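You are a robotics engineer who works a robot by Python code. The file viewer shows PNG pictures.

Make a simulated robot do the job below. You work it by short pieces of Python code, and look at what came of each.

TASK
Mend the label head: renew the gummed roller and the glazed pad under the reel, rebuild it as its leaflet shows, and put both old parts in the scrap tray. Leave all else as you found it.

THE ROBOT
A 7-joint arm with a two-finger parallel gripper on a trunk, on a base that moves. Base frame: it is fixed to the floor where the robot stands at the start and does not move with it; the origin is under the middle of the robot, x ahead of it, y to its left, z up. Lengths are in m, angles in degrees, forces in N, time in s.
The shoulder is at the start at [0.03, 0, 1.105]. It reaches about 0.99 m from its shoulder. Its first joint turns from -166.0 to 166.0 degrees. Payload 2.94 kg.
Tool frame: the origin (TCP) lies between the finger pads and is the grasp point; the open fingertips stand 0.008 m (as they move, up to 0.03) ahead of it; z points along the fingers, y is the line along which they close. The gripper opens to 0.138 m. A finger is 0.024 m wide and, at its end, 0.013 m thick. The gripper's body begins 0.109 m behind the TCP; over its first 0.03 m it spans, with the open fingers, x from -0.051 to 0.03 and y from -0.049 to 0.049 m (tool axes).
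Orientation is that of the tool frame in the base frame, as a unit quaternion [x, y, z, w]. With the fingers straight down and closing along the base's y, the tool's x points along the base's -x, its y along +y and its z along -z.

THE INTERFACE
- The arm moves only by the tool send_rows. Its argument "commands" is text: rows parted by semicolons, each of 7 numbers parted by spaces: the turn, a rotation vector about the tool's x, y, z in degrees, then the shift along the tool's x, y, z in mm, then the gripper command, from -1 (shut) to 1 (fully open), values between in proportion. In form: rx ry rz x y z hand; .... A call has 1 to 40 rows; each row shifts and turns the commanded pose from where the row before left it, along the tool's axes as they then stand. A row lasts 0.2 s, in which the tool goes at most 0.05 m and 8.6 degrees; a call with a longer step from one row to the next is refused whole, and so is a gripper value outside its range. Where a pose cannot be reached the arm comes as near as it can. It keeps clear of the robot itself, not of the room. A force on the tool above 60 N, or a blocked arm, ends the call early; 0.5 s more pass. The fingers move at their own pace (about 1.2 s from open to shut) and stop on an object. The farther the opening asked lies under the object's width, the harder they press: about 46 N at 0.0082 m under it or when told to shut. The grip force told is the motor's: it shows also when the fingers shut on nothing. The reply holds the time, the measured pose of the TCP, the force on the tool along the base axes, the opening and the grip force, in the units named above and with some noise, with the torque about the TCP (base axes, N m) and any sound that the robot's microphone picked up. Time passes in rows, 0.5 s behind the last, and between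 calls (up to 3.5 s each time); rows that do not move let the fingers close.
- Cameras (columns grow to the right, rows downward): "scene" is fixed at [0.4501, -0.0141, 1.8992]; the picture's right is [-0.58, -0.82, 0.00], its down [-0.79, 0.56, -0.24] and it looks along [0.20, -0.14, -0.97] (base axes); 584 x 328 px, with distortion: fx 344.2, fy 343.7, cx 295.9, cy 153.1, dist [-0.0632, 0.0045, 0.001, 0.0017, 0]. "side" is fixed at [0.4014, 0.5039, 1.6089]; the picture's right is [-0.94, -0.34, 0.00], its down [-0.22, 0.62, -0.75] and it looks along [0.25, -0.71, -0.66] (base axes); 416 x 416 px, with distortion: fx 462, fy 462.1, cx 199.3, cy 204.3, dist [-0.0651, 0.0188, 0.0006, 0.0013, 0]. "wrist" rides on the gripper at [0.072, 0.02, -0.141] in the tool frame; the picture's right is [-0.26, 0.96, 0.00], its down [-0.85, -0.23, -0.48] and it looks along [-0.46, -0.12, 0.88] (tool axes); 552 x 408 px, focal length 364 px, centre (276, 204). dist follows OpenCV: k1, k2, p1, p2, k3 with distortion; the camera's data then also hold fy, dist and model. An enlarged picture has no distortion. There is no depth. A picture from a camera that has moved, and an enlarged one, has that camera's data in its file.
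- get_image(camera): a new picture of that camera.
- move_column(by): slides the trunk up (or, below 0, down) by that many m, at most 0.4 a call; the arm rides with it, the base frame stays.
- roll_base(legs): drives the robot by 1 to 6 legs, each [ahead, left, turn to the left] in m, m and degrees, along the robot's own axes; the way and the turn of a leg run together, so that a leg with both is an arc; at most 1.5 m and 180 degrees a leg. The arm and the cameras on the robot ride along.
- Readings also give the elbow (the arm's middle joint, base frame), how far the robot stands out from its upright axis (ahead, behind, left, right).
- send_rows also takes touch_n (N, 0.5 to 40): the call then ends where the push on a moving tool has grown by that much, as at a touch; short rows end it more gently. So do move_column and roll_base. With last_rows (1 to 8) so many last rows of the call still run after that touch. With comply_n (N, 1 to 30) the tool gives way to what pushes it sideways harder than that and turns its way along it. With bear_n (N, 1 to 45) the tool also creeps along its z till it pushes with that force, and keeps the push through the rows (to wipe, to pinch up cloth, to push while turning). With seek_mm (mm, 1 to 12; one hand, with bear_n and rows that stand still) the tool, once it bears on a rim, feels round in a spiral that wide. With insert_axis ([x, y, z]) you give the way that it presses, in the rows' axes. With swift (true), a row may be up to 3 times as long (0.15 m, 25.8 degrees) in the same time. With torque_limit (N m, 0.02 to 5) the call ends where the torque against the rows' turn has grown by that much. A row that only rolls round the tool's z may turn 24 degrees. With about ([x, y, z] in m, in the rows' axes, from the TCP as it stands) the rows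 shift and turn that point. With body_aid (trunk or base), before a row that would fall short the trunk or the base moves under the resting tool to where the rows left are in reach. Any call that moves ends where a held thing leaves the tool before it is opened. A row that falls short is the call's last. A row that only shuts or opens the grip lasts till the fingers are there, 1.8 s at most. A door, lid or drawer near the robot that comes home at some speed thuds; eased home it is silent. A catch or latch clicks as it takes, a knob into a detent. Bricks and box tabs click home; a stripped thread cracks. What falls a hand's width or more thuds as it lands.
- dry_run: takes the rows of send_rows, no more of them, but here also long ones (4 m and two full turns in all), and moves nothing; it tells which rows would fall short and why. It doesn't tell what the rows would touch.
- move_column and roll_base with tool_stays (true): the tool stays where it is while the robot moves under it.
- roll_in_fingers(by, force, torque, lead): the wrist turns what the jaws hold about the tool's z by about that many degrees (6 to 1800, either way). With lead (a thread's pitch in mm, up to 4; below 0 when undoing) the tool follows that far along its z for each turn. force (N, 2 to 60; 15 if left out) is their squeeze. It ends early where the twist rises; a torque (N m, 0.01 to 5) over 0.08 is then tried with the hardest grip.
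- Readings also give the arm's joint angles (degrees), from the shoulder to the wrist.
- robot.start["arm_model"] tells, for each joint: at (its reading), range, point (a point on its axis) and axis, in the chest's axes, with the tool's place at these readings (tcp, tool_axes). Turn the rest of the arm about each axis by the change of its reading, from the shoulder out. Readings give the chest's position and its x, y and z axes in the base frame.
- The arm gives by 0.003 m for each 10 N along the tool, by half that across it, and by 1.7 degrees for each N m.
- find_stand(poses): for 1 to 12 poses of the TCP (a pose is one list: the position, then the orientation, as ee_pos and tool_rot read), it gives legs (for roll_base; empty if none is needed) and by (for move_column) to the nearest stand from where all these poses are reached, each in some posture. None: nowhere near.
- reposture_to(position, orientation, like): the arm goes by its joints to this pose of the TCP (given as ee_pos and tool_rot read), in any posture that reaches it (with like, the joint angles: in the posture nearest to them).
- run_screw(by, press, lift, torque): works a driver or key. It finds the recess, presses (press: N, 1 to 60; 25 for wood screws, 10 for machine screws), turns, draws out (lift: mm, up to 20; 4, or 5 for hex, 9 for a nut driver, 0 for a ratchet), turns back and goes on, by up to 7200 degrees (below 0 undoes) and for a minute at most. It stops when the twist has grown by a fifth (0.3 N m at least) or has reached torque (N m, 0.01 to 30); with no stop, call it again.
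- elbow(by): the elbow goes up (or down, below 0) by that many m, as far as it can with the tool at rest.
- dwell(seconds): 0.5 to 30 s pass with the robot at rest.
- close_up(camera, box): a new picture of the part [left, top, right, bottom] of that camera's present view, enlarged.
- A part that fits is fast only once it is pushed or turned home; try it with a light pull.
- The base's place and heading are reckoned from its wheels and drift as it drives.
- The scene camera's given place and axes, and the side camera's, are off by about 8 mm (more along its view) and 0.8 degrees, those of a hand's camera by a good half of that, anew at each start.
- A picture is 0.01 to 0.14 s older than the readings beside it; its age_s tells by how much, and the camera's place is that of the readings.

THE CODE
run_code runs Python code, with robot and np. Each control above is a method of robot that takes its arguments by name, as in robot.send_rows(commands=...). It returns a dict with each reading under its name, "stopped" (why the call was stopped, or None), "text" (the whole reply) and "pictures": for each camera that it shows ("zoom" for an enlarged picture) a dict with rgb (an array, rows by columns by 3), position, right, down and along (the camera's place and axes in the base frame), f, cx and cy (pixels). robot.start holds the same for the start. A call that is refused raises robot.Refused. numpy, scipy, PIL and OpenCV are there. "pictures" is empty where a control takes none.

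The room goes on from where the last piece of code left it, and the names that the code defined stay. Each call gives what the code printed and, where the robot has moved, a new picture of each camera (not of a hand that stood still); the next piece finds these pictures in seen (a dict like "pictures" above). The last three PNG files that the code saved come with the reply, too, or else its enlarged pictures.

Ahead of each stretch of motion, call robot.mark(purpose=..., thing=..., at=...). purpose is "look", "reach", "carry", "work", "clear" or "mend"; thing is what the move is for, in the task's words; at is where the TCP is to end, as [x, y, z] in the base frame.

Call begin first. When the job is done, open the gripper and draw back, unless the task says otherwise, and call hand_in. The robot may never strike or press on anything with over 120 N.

Request:
begin()

```text
The code runs in /workdir/runs/start0.
t: 0.0
ee_pos: [0.415, -0.1216, 1.1108]
tool_rot: [-0.001, 1.0, 0.0, -0.001]
wrist_force: [0.8, 0.5, 0.7]
wrist_torque: [0.03, 0.0, 0.02]
width: 0.1382
grasp_force: 0.1
joint angles: [16.5, 4.3, -1.0, 104.2, 0.1, 71.6, -17.5]
elbow: [0.0885, -0.0195, 1.4619]
trunk travel left (down, up): [-0.325, 0.129]
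robot x, y, heading: [0.001, -0.0007, 0.1]
stands out: [0.466, 0.283, 0.283, 0.283]
chest position: [0.0006, -0.0008, 1.1051]
chest axes: [[1.0, 0.0, 0.0], [0.0, 1.0, 0.0], [0.0, 0.0, 1.0]]
at 0 s; pictures: scene, wrist, side
```

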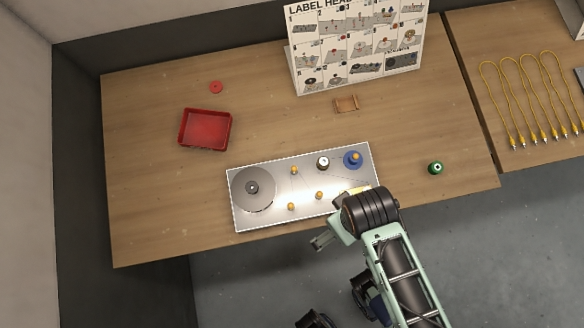

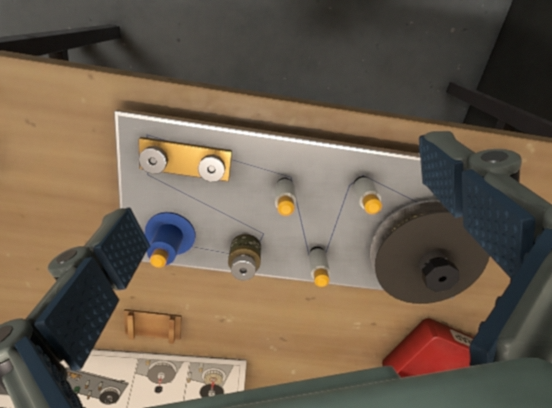

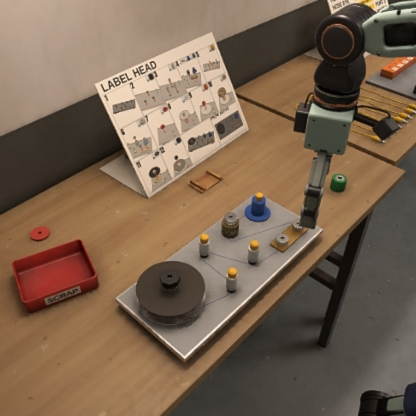

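```python
print(robot.start.keys())
for k,v in robot.start['pictures'].items():
    print(k,{a:(b if a!='rgb' else b.shape) for a,b in v.items()})
print(robot.start['arm_model'])
from PIL import Image
def cu(cam,box,name=None):
    r=robot.close_up(camera=cam,box=box)
    p=r['pictures']['zoom']
    if name: Image.fromarray(p['rgb']).save(name)
    return p
p=cu('side',[90,25,255,200],'a.png'); print(p['rgb'].shape)
p=cu('scene',[278,0,435,100],'b.png'); print(p['rgb'].shape)
p=cu('scene',[220,130,390,240],'c.png')
```

```text
dict_keys(['stopped', 'text', 't', 'ee_pos', 'tool_rot', 'wrist_force', 'wrist_torque', 'width', 'grasp_force', 'joint angles', 'elbow', 'trunk travel left (down, up)', 'robot x, y, heading', 'stands out', 'chest position', 'chest axes', 'pictures', 'arm_model'])
scene {'position': array([ 0.4501, -0.0141,  1.8992]), 'right': array([-0.5781, -0.816 ,  0.    ]), 'down': array([-0.7922,  0.5613, -0.2395]), 'along': array([ 0.1955, -0.1385, -0.9709]), 'f': 344.2, 'cx': 295.9, 'cy': 153.1, 'fy': 343.7, 'dist': array([-0.0632,  0.0045,  0.001 ,  0.0017,  0.    ]), 'model': 'radial', 'age_s': 0.047, 'rgb': (328, 584, 3)}
wrist {'position': array([ 0.342 , -0.1022,  1.2522]), 'right': array([ 2.616e-01,  9.651e-01, -1.000e-04]), 'down': array([ 0.849 , -0.23  ,  0.4757]), 'along': array([ 0.4591, -0.1246, -0.8796]), 'f': 364.3, 'cx': 276.0, 'cy': 204.0, 'age_s': 0.039, 'rgb': (408, 552, 3)}
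side {'position': array([0.4014, 0.5039, 1.6089]), 'right': array([-0.9412, -0.3379,  0.    ]), 'down': array([-0.2228,  0.6204, -0.752 ]), 'along': array([ 0.2541, -0.7077, -0.6592]), 'f': 462.0, 'cx': 199.3, 'cy': 204.3, 'fy': 462.1, 'dist': array([-0.0651,  0.0188,  0.0006,  0.0013,  0.    ]), 'model': 'radial', 'age_s': 0.067, 'rgb': (416, 416, 3)}
{'at': [16.53, 4.27, -1.0, 104.15, 0.08, 71.58, -17.55], 'range': [[-164.0, 164.0], [-84.0, 118.0], [-147.0, 147.0], [2.0, 147.0], [-164.0, 164.0], [-115.0, 115.0], [-172.0, 172.0]], 'point': [[0.03, 0.0, -0.14], [0.03, 0.0, 0.0], [0.0377, -0.0023, 0.1077], [0.0882, -0.0179, 0.3565], [0.1998, -0.0532, 0.3535], [0.4151, -0.1213, 0.2783], [0.4151, -0.1213, 0.2083]], 'axis': [[0.0, 0.0, -1.0], [0.2845, 0.9587, 0.0], [0.0713, -0.0212, 0.9972], [0.3012, 0.9536, -0.0013], [0.9046, -0.2861, -0.316], [0.3016, 0.9534, 0.0], [0.0, 0.0, -1.0]], 'slides': [False, False, False, False, False, False, False], 'tcp': [0.4151, -0.1213, 0.0063], 'tool_axes': [[-1.0, 0.0001, 0.0], [0.0001, 1.0, 0.0], [0.0, 0.0, -1.0]]}
(416, 416, 3)
(327, 584, 3)
at 0 s; pictures: a.png, b.png, c.png
```

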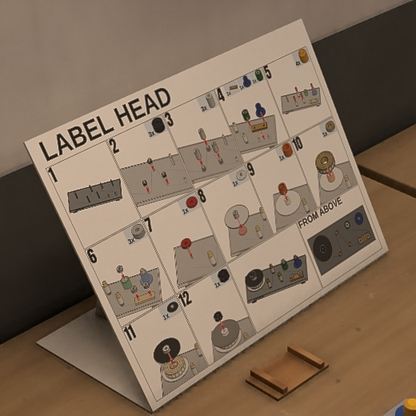

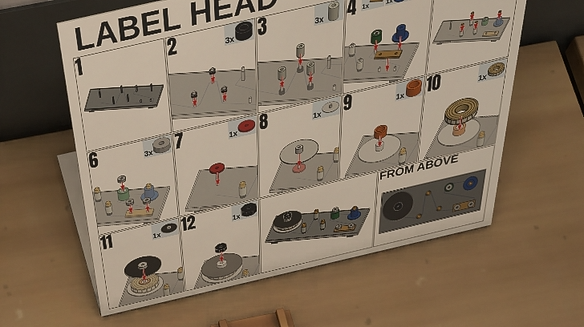

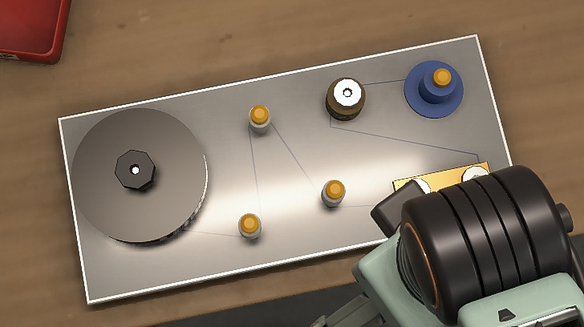

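```python
def big(p,name,s=2):
    im=Image.fromarray(p['rgb']); im=im.resize((im.width*s,im.height*s),Image.LANCZOS); im.save(name)
big(cu('scene',[290,0,365,50]),'a.png')
big(cu('scene',[355,0,430,50]),'b.png')
big(cu('scene',[295,40,385,95]),'c.png')
```

```text
at 0 s; pictures: a.png, b.png, c.png
```

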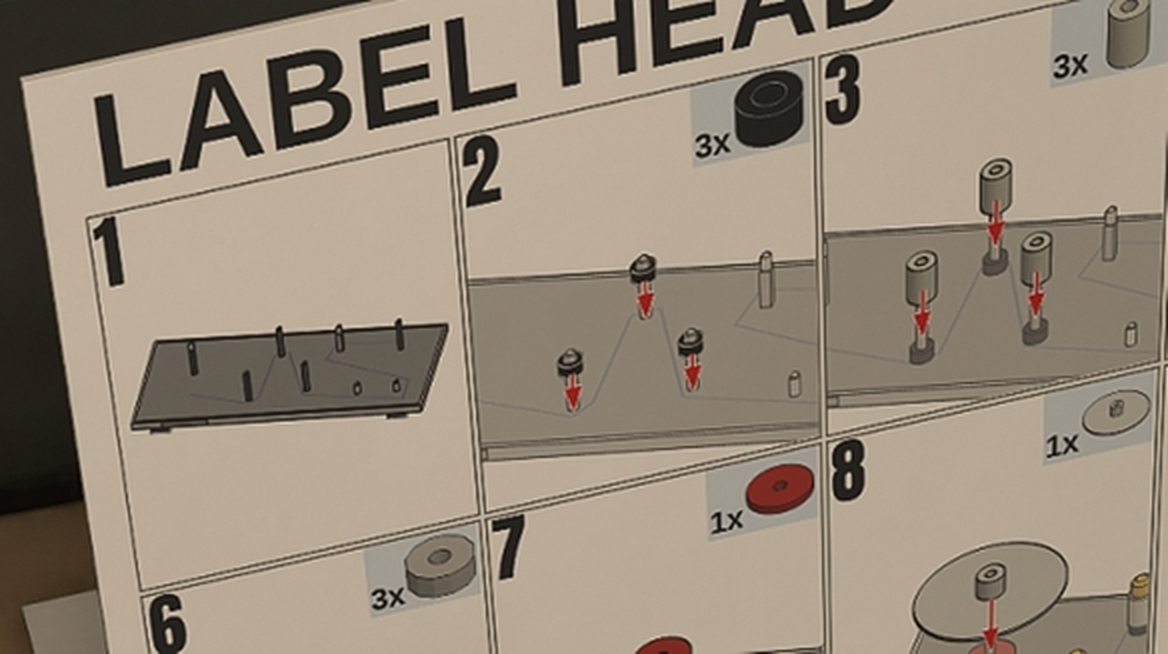

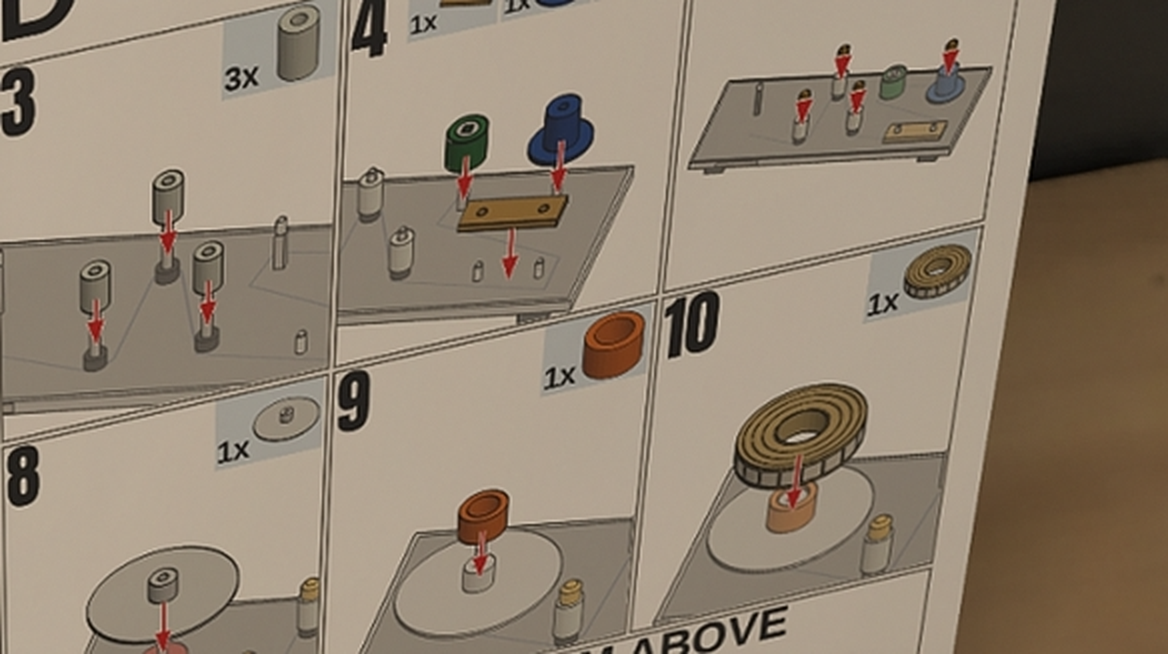

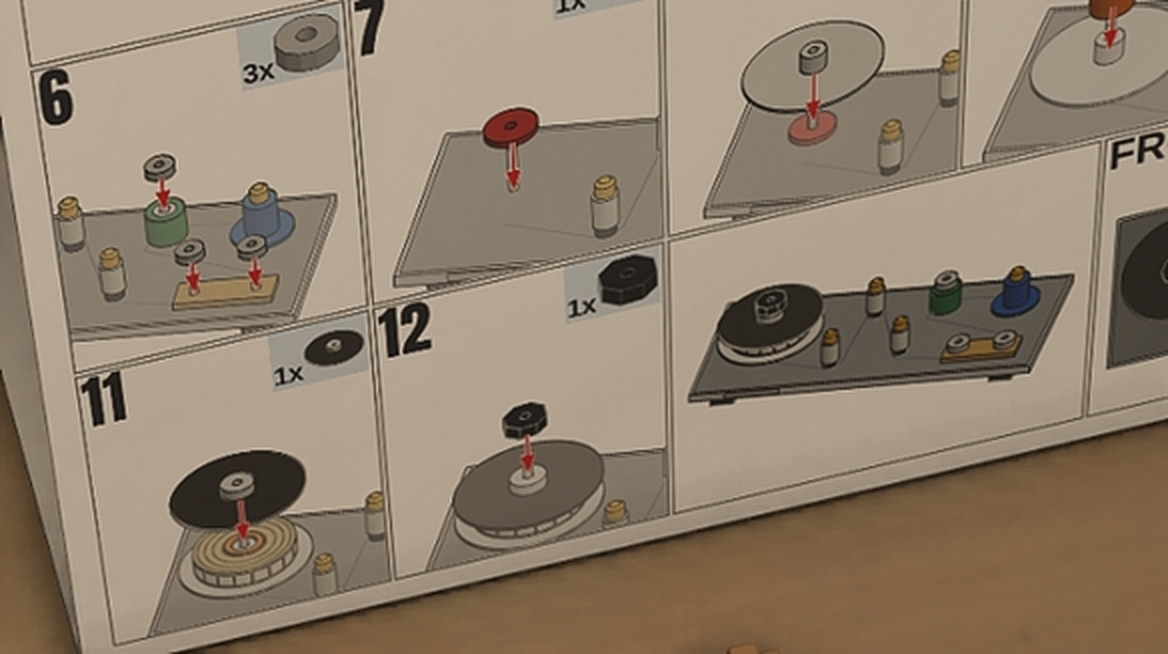

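```python
big(cu('scene',[345,35,425,85]),'a.png')
big(cu('side',[150,30,225,105]),'b.png',3)
big(cu('side',[120,110,205,195]),'c.png',3)
```

```text
at 0 s; pictures: a.png, b.png, c.png
```

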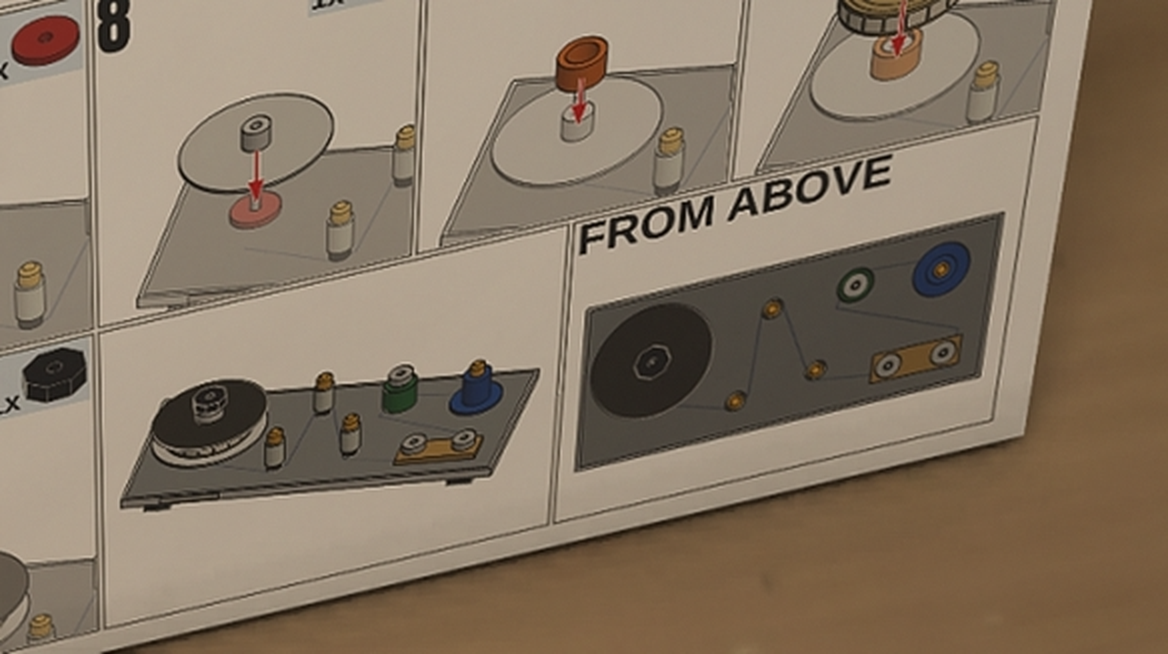

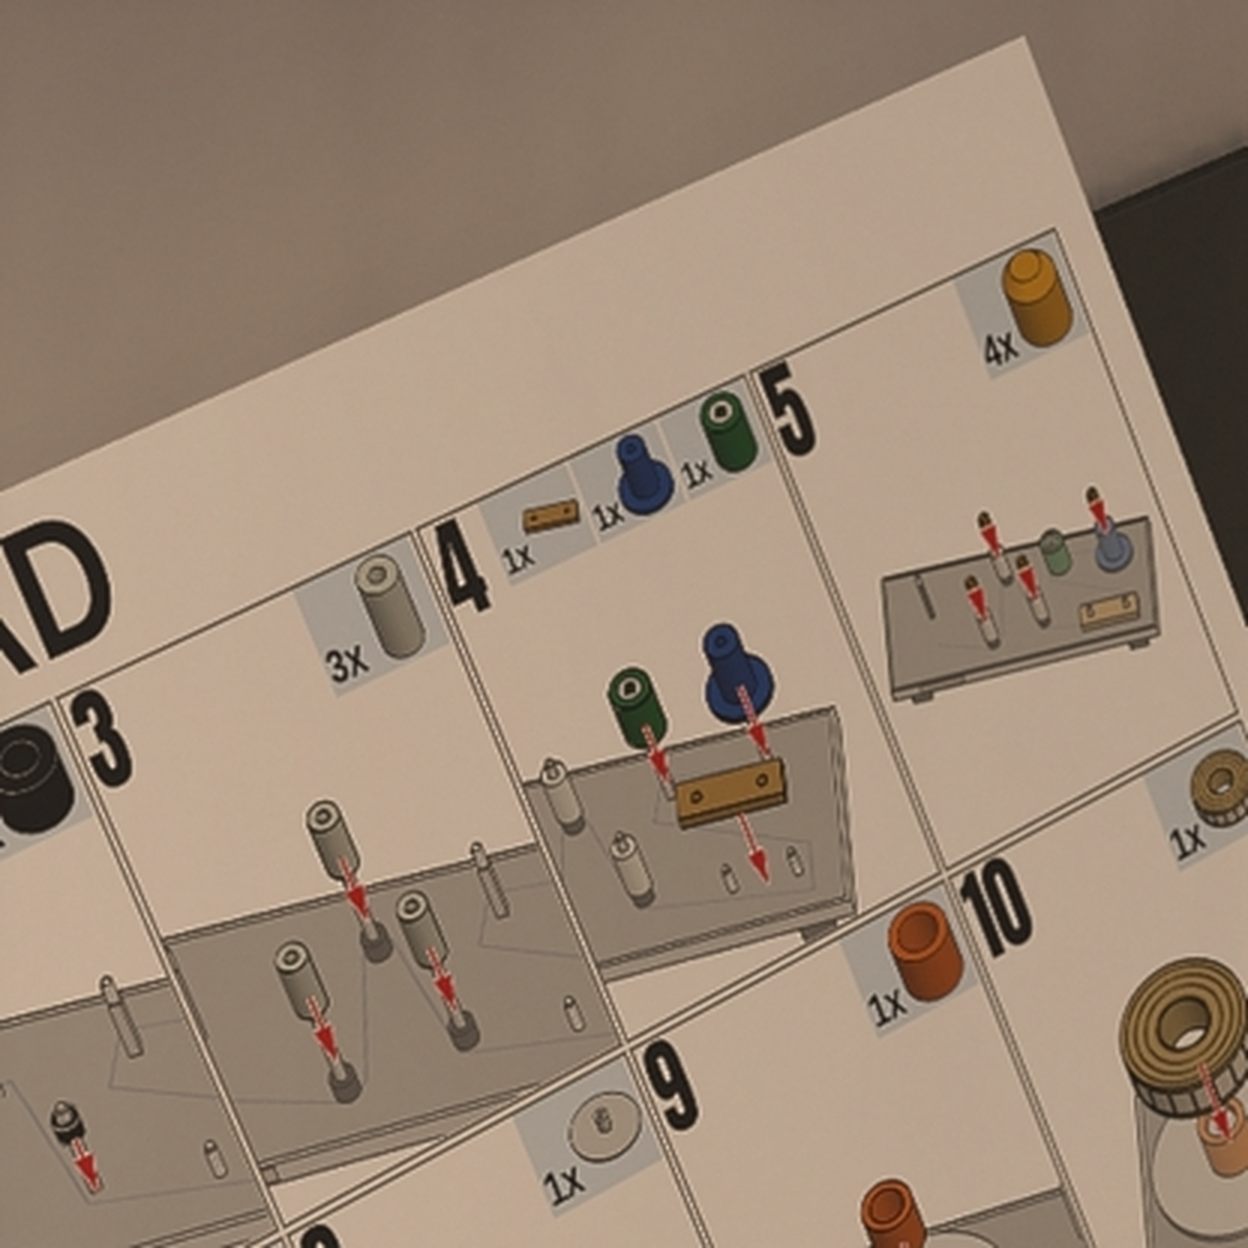

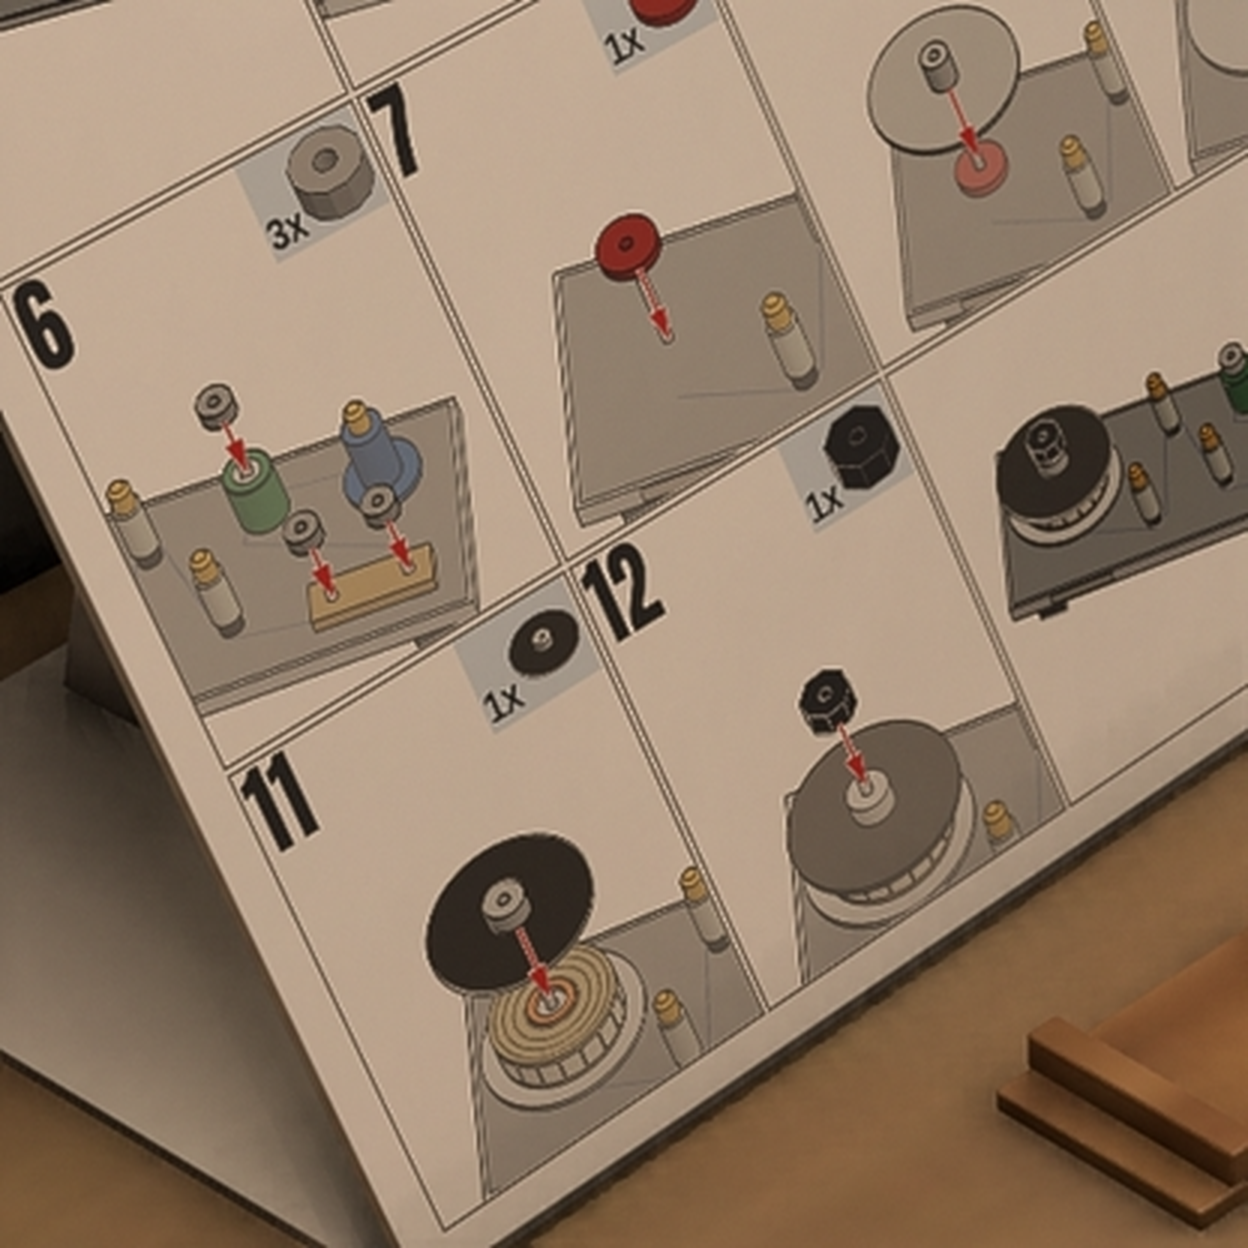

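```python
big(cu('side',[125,245,225,345]),'a.png',2)
big(cu('side',[200,180,280,260]),'b.png',2)
big(cu('wrist',[350,180,510,320]),'c.png',2)
```

```text
at 0 s; pictures: a.png, b.png, c.png
```

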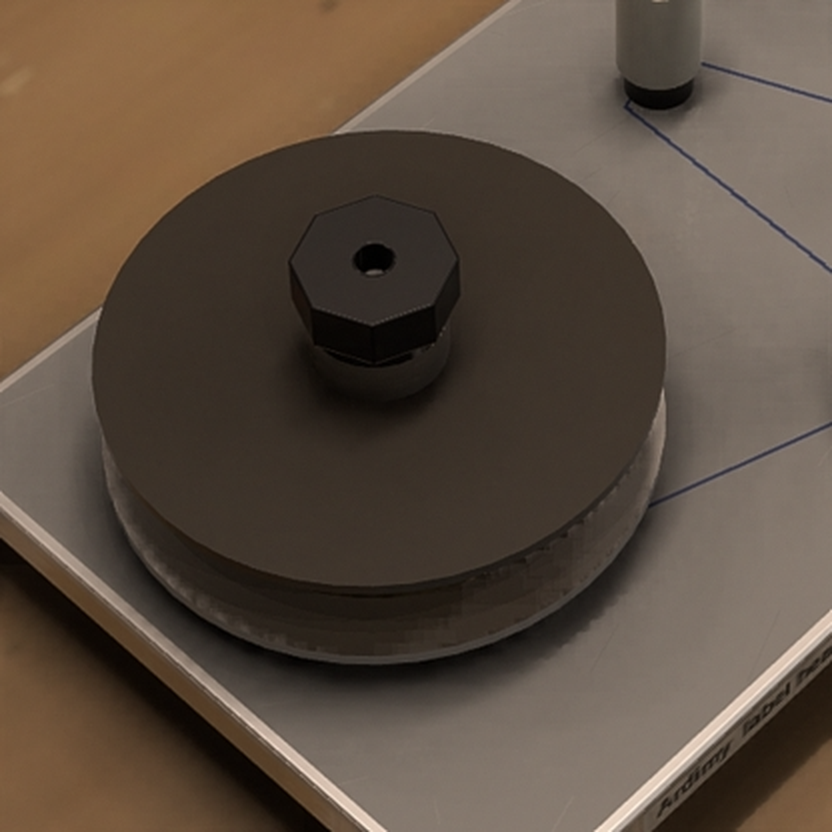

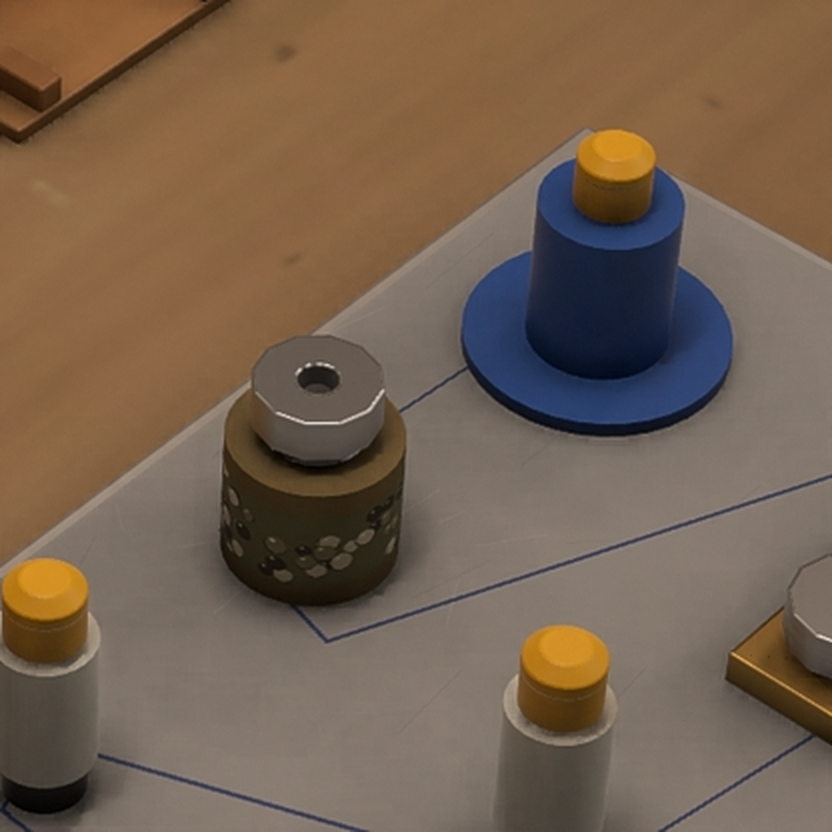

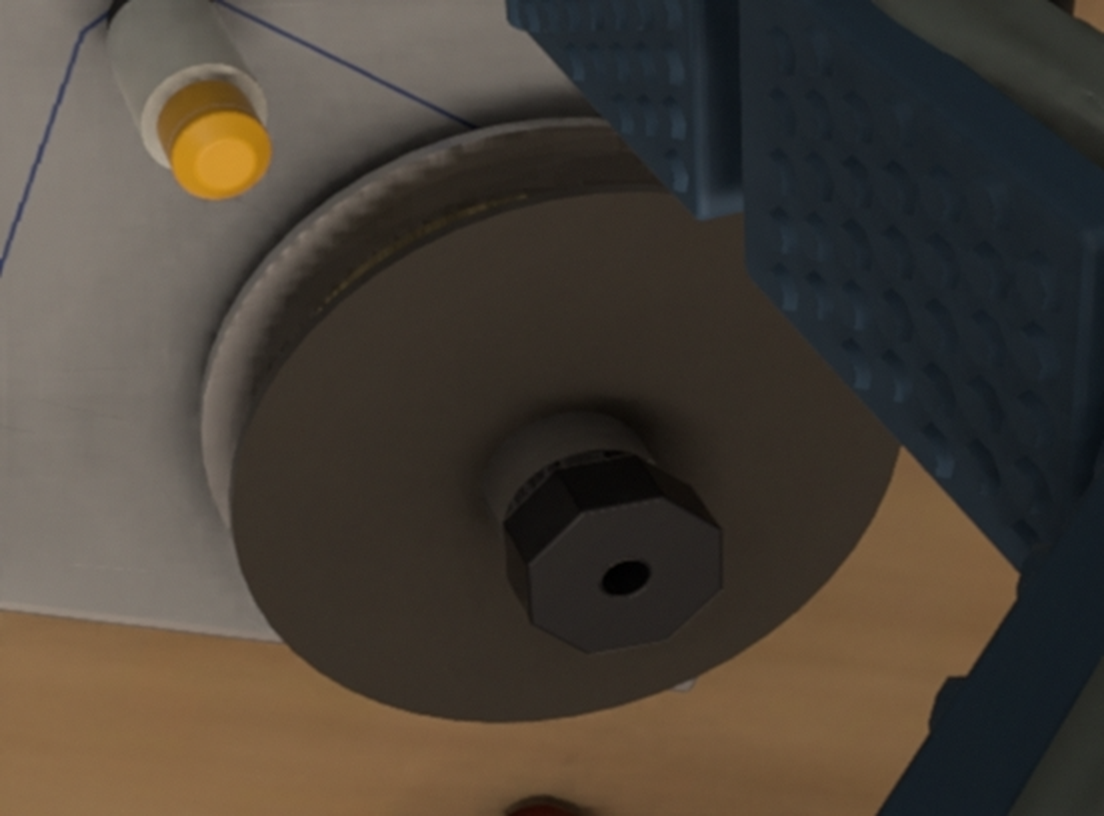

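```python
big(cu('side',[0,215,110,325]),'a.png',2)
big(cu('side',[305,150,375,220]),'b.png',2)
big(cu('scene',[405,150,470,185]),'c.png',2)
```

```text
at 0 s; pictures: a.png, b.png, c.png
```

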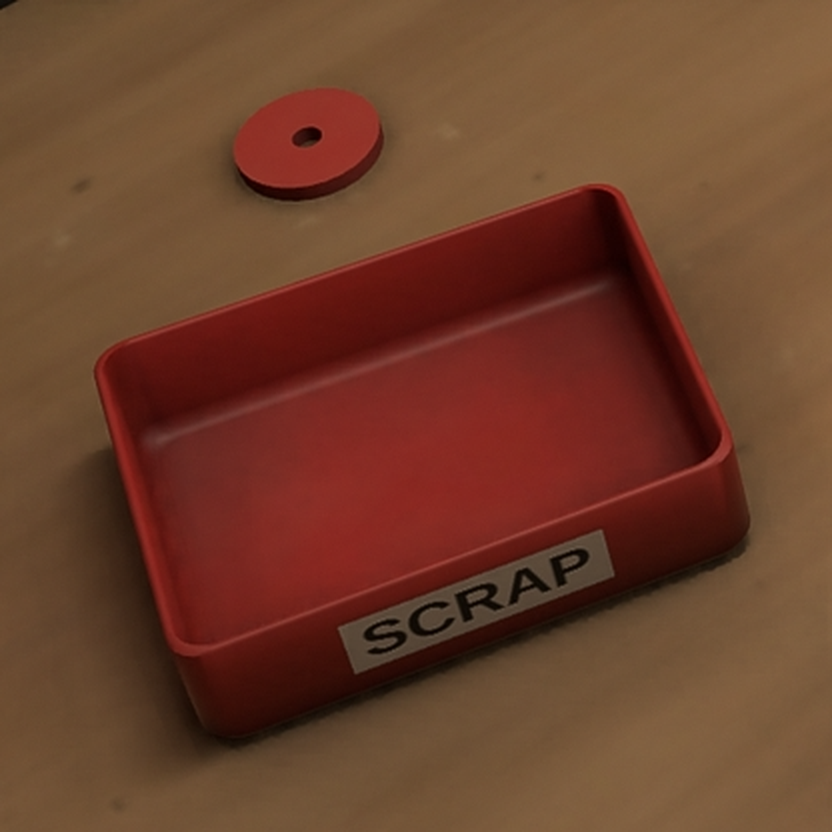

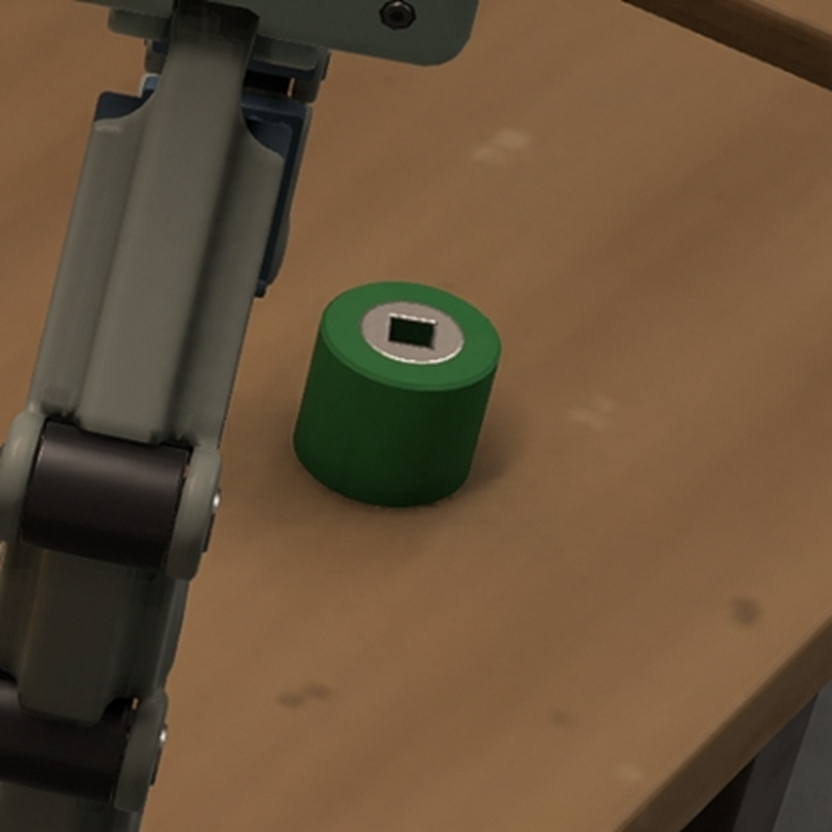

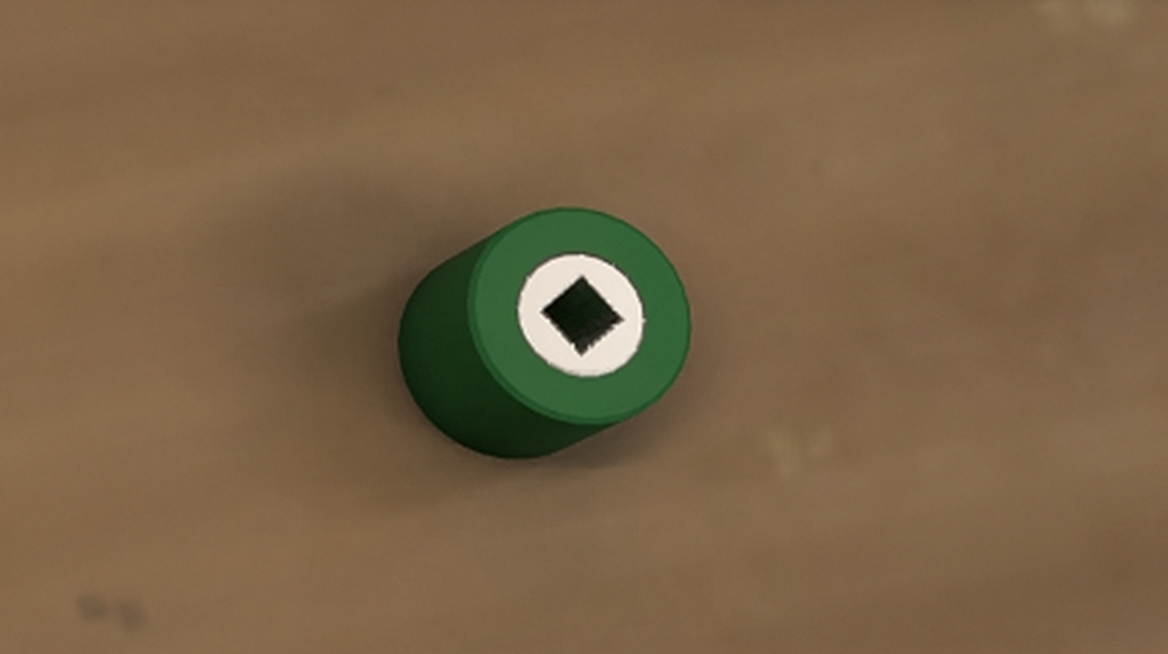

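```python
big(cu('scene',[170,70,270,160]),'a.png',2)
big(cu('side',[170,150,240,220]),'b.png',2)
big(cu('wrist',[100,100,290,300]),'c.png',2)
```

```text
at 0 s; pictures: a.png, b.png, c.png
```

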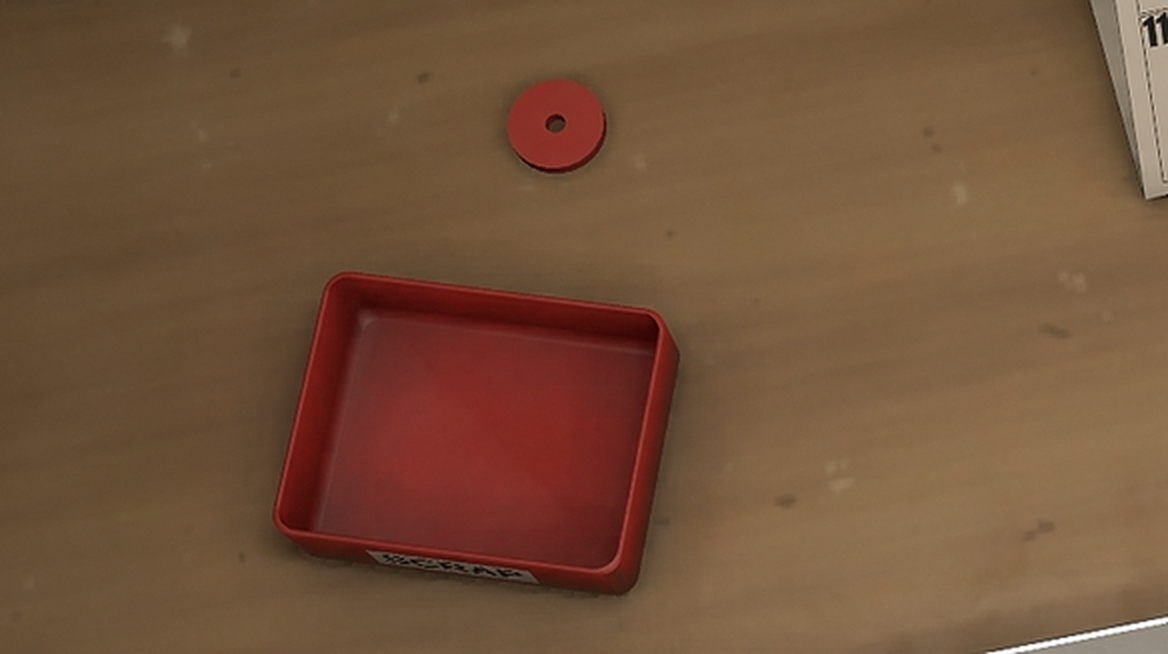

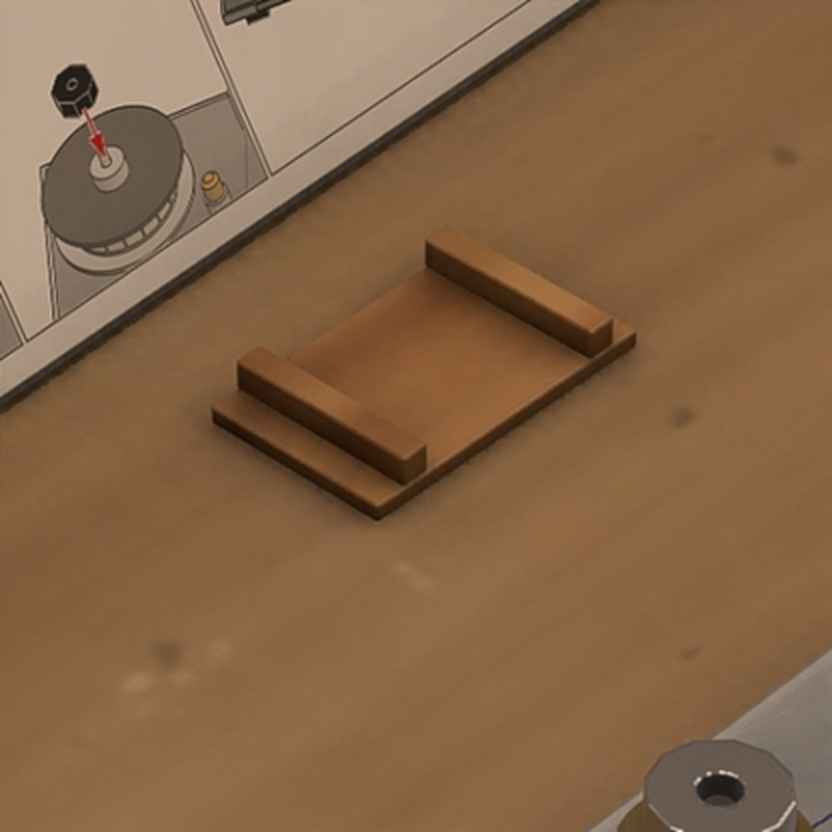

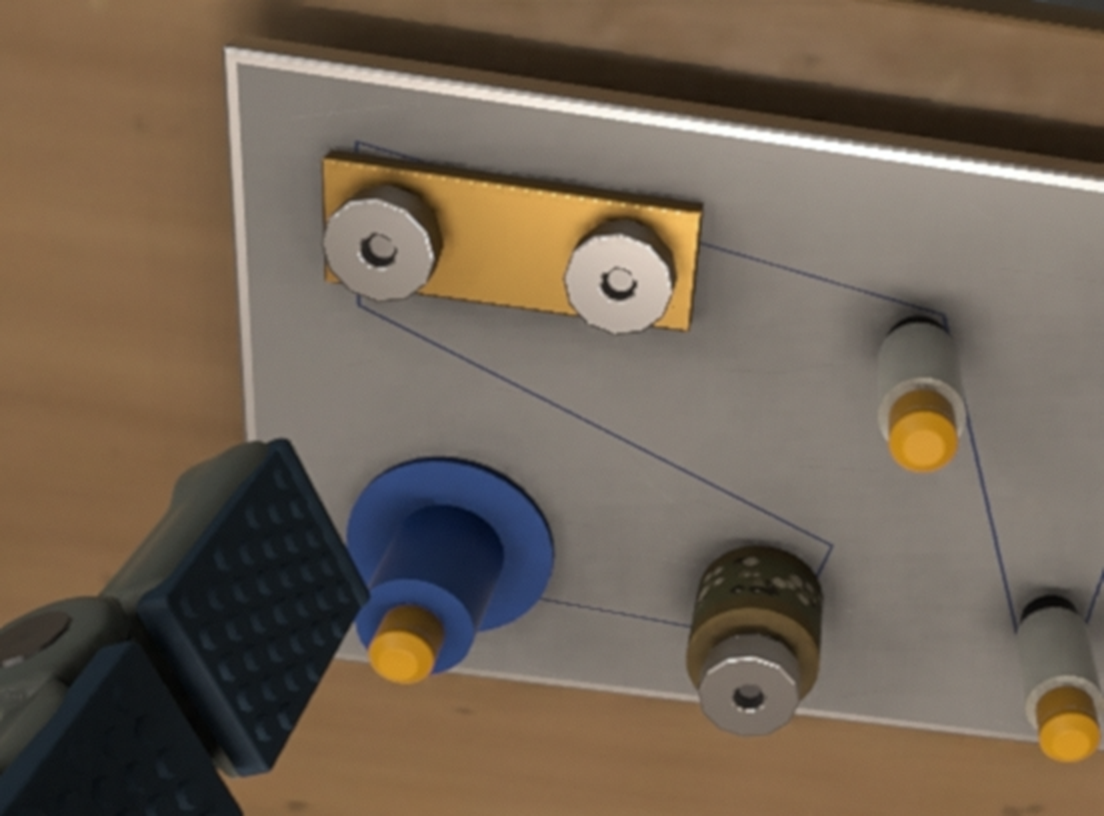

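```python
import cv2, pickle
from scipy.spatial.transform import Rotation as Rot
from scipy.optimize import least_squares
np.set_printoptions(precision=4,suppress=True,linewidth=160)
def camR(p): 
    M=np.array([p['right'],p['down'],p['along']],float).T
    U,_,Vt=np.linalg.svd(M); return U@Vt
def ray(p,u,v):
    fy=p.get('fy',p['f'])
    if 'dist' in p and p['dist'] is not None:
        K=np.array([[p['f'],0,p['cx']],[0,fy,p['cy']],[0,0,1]])
        x,y=cv2.undistortPoints(np.array([[[u,v]]],float),K,np.array(p['dist'],float)).ravel()
    else: x,y=(u-p['cx'])/p['f'],(v-p['cy'])/fy
    d=camR(p)@np.array([x,y,1.]); return np.array(p['position'],float),d/np.linalg.norm(d)
def proj(p,X):
    X=np.atleast_2d(X); c=(X-p['position'])@camR(p); x=c[:,0]/c[:,2]; y=c[:,1]/c[:,2]
    if 'dist' in p and p['dist'] is not None:
        k1,k2,p1,p2,k3=p['dist']; r2=x*x+y*y; s=1+k1*r2+k2*r2**2+k3*r2**3
        x,y=x*s+2*p1*x*y+p2*(r2+2*x*x), y*s+p1*(r2+2*y*y)+2*p2*x*y
    return np.squeeze(np.c_[p['f']*x+p['cx'],p.get('fy',p['f'])*y+p['cy']])
def tri(rays):
    A=np.zeros((3,3));b=np.zeros(3)
    for o,d in rays:
        M=np.eye(3)-np.outer(d,d);A+=M;b+=M@o
    X=np.linalg.solve(A,b)
    return X,[round(1000*np.linalg.norm(np.cross(X-o,d)),1) for o,d in rays]
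def onz(p,u,v,z):
    o,d=ray(p,u,v); return o+d*(z-o[2])/d[2]
P0=robot.start['pictures']
F={'knob':dict(scene=(252,187),side=(170,276),wrist=(441,278)),
'nut':dict(scene=(323.5,161),side=(230.5,216.5),wrist=(243,269.5)),
'capB':dict(scene=(356,156),side=(259,195),wrist=(158,260)),
'cap1':dict(scene=(290.5,206),side=(232,271),wrist=(374,204)),
'cap2':dict(scene=(294.5,169),side=(204,236.5),wrist=(321,280)),
'cap3':dict(scene=(319,194.5),side=(254,243),wrist=(285,208)),
'pad':dict(scene=(215.5,87),side=(40.5,233)),
'green':dict(scene=(437.4,166.8),side=(339.7,178)),
'c_ll':dict(scene=(237,231.5),side=(185,359)),
'c_ul':dict(scene=(227,170),side=(117,299)),
}
X0={}
for k,v in F.items():
    X0[k],e=tri([ray(P0[c],*uv) for c,uv in v.items()]); print(k,X0[k],e)
z=cu('side',[305,150,375,220]); print({a:b for a,b in z.items() if a!='rgb'})
z=cu('wrist',[305,150,375,220]); print({a:b for a,b in z.items() if a!='rgb'},z['rgb'].shape)
```

```text
knob [0.6355 0.0035 0.9478] [np.float64(3.7), np.float64(3.7), np.float64(2.4)]
nut [ 0.5812 -0.2042  0.9332] [np.float64(1.9), np.float64(4.0), np.float64(2.4)]
capB [ 0.5391 -0.2862  0.9409] [np.float64(2.6), np.float64(4.3), np.float64(2.1)]
cap1 [ 0.5316 -0.0531  0.9407] [np.float64(3.5), np.float64(4.8), np.float64(2.2)]
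cap2 [ 0.6113 -0.1223  0.94  ] [np.float64(4.0), np.float64(5.1), np.float64(2.0)]
cap3 [ 0.5115 -0.1366  0.9429] [np.float64(3.7), np.float64(4.2), np.float64(2.5)]
pad [ 0.9935 -0.075   0.8678] [np.float64(2.1), np.float64(2.1)]
green [ 0.3748 -0.4801  0.8931] [np.float64(2.7), np.float64(2.7)]
c_ll [0.5647 0.1157 0.8835] [np.float64(2.4), np.float64(2.4)]
c_ul [0.7341 0.0414 0.8844] [np.float64(2.5), np.float64(2.5)]
{'position': array([0.4014, 0.5039, 1.6089]), 'right': array([-0.9412, -0.3379,  0.    ]), 'down': array([-0.2228,  0.6204, -0.752 ]), 'along': array([ 0.2541, -0.7077, -0.6592]), 'f': 2698.8, 'cx': -619.3, 'cy': 321.8, 'age_s': 0.067}
{'position': array([ 0.342 , -0.1022,  1.2522]), 'right': array([ 0.2616,  0.9651, -0.0001]), 'down': array([ 0.849 , -0.23  ,  0.4757]), 'along': array([ 0.4591, -0.1246, -0.8796]), 'f': 2123.5, 'cx': -97.0, 'cy': 314.7, 'age_s': 0.039} (408, 552, 3)
at 0 s; pictures: 020_zoom.png, 021_zoom.png
```

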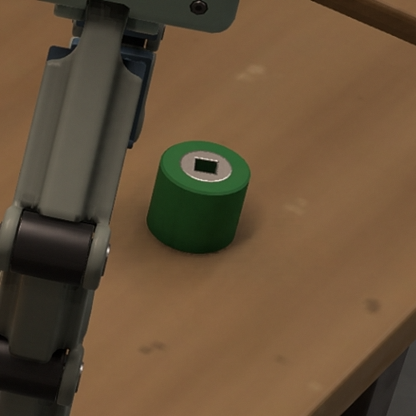

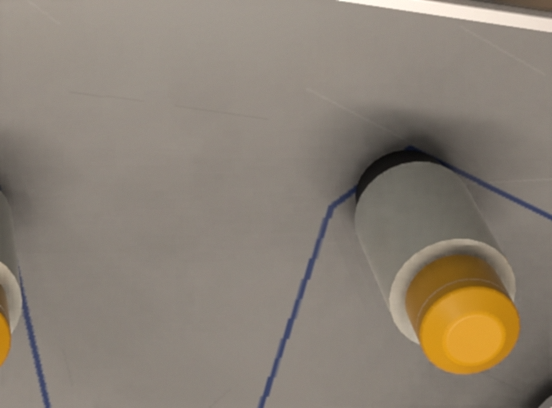

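```python
from PIL import ImageDraw
SZ={'scene':(584,328),'side':(416,416),'wrist':(552,408)}
last=robot.start
SHOTS=[]
def getp(cam):
    return robot.get_image(camera=cam)
def zoom_at(cam,uv,s=6):
    W,H=SZ[cam]; w,h=W/s,H/s
    l=float(np.clip(uv[0]-w/2,0,W-w)); t=float(np.clip(uv[1]-h/2,0,H-h))
    r=robot.close_up(camera=cam,box=[round(l),round(t),round(l+w),round(t+h)])
    p=r['pictures']['zoom']; p['cam']=cam
    p['ee']=np.array(r.get('ee_pos',last['ee_pos'])); p['q']=np.array(r.get('tool_rot',last['tool_rot']))
    return p
def crop(p,uv,half,up):
    # returns a picture dict for an upscaled crop centred near uv
    u0=int(round(uv[0]))-half; v0=int(round(uv[1]))-half
    im=Image.fromarray(p['rgb']).crop((u0,v0,u0+2*half,v0+2*half)).resize((2*half*up,2*half*up),Image.BICUBIC)
    q=dict(p); q['rgb']=np.array(im); q['f']=p['f']*up; q['cx']=(p['cx']-u0+.5)*up-.5; q['cy']=(p['cy']-v0+.5)*up-.5
    if 'fy' in q: q['fy']=p['fy']*up
    return q
def mosaic(tiles,labels,name,ncol=4):
    h,w=tiles[0]['rgb'].shape[:2]; n=len(tiles); nr=(n+ncol-1)//ncol
    M=Image.new('RGB',(w*ncol,h*nr)); d=ImageDraw.Draw(M)
    for i,(t,l) in enumerate(zip(tiles,labels)):
        x,y=(i%ncol)*w,(i//ncol)*h; M.paste(Image.fromarray(t['rgb']),(x,y)); d.text((x+3,y+3),l,fill=(0,255,255))
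        d.rectangle((x,y,x+w-1,y+h-1),outline=(0,0,0))
    M.save(name)
r=robot.close_up(camera='side',box=[270,100,400,240]); print(r.keys()); big(r['pictures']['zoom'],'g.png',2)
Z0={}
for c,box in [('scene',None)]: pass
for c,box,n in [('scene',[222,150,319,240],'s1'),('scene',[280,135,385,215],'s2')]:
    Z0[n]=cu(c,box); big(Z0[n],n+'.png',2); print(Z0[n]['f'],Z0[n]['cx'],Z0[n]['cy'])
```

```text
dict_keys(['stopped', 'text', '2.93 times; it has an f, cx and cy of its own', 'pictures'])
1241.1 384.5 11.2
1400.6 142.4 73.9
at 0 s; pictures: g.png, s1.png, s2.png
```

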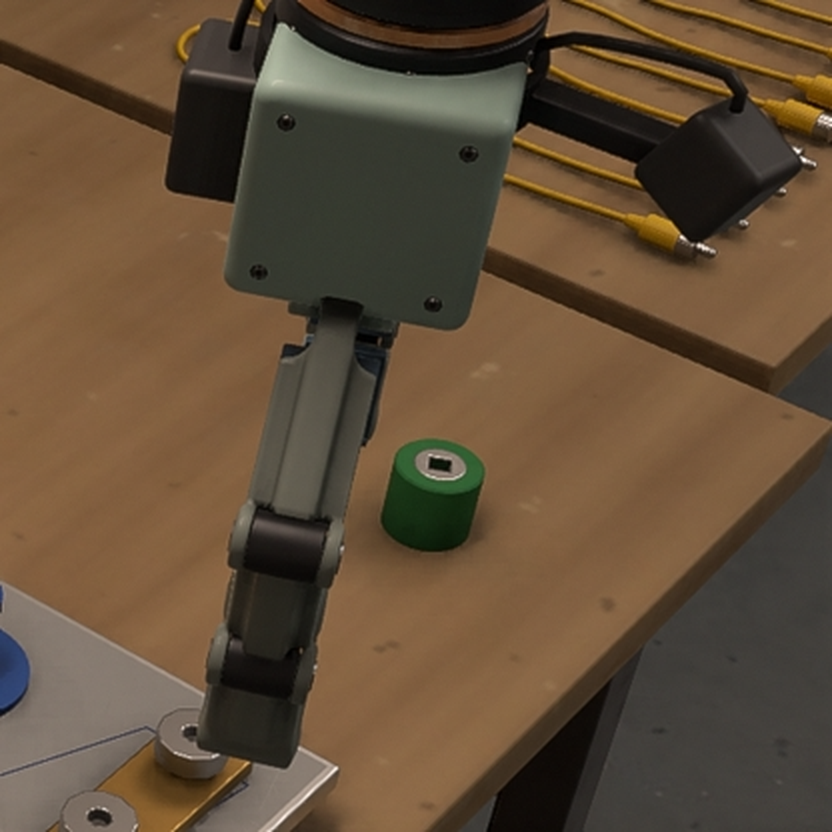

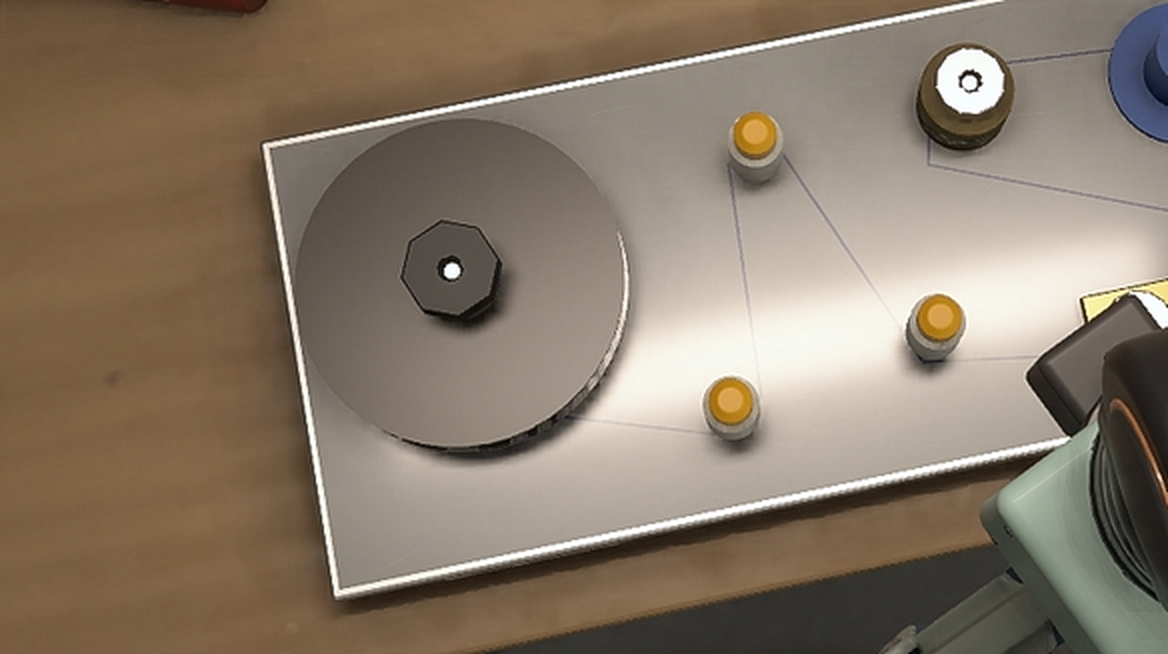

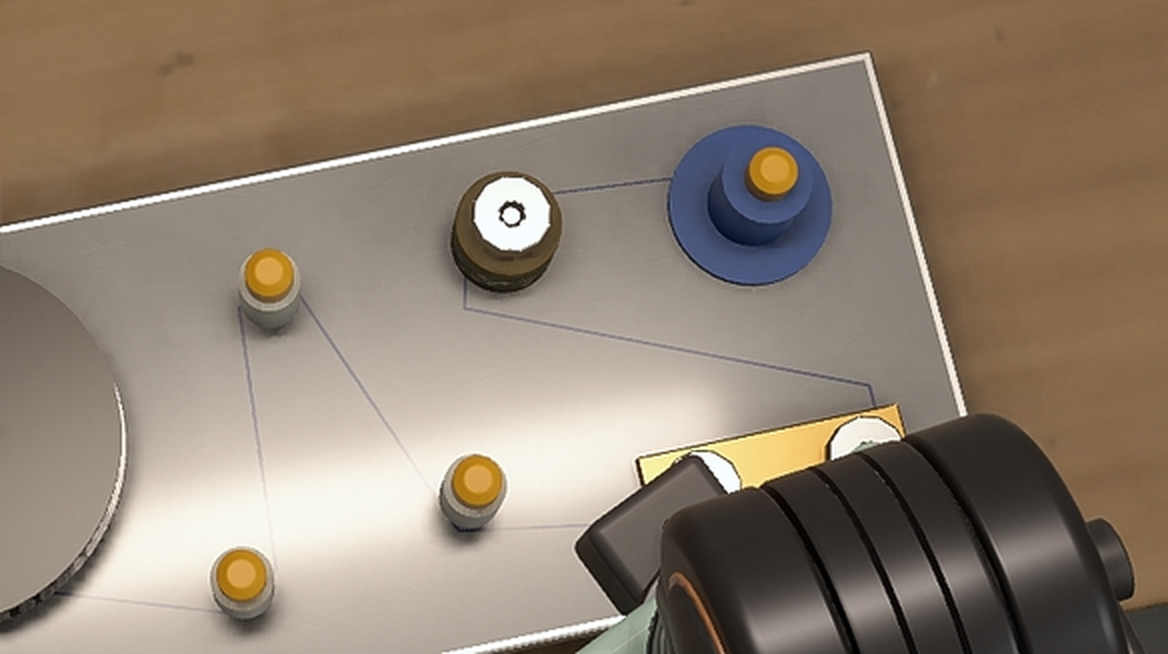

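```python
F['v1']=dict(scene=(314.5,174.5),side=(231.5,242),wrist=(263,234))   # line corner by the roller
F['c_ur']=dict(scene=(368.5,142),side=(270,198))
F['c_lr']=dict(side=(323,229),wrist=(116,112))
F['nutA']=dict(side=(283,240),wrist=(212,169))
def tiles_for(cam,pts,name,half=45,up=3,ncol=4):
    T={}
    for k,uv in pts.items():
        p=zoom_at(cam,uv)
        base=P0[cam] if cam!='wrist' else WP
        o,d=ray(base,*uv); uv2=proj(p,o+d*0.5)
        T[k]=crop(p,uv2,half,up)
    mosaic(list(T.values()),list(T.keys()),name,ncol)
    for i,k in enumerate(T): T[k]['off']=((i%ncol)*2*half*up,(i//ncol)*2*half*up)
    return T
WP=P0['wrist']
T0={c:tiles_for(c,{k:v[c] for k,v in F.items() if c in v},c+'.png') for c in ['scene','side','wrist']}
```

```text
at 0 s; pictures: scene.png, side.png, wrist.png
```

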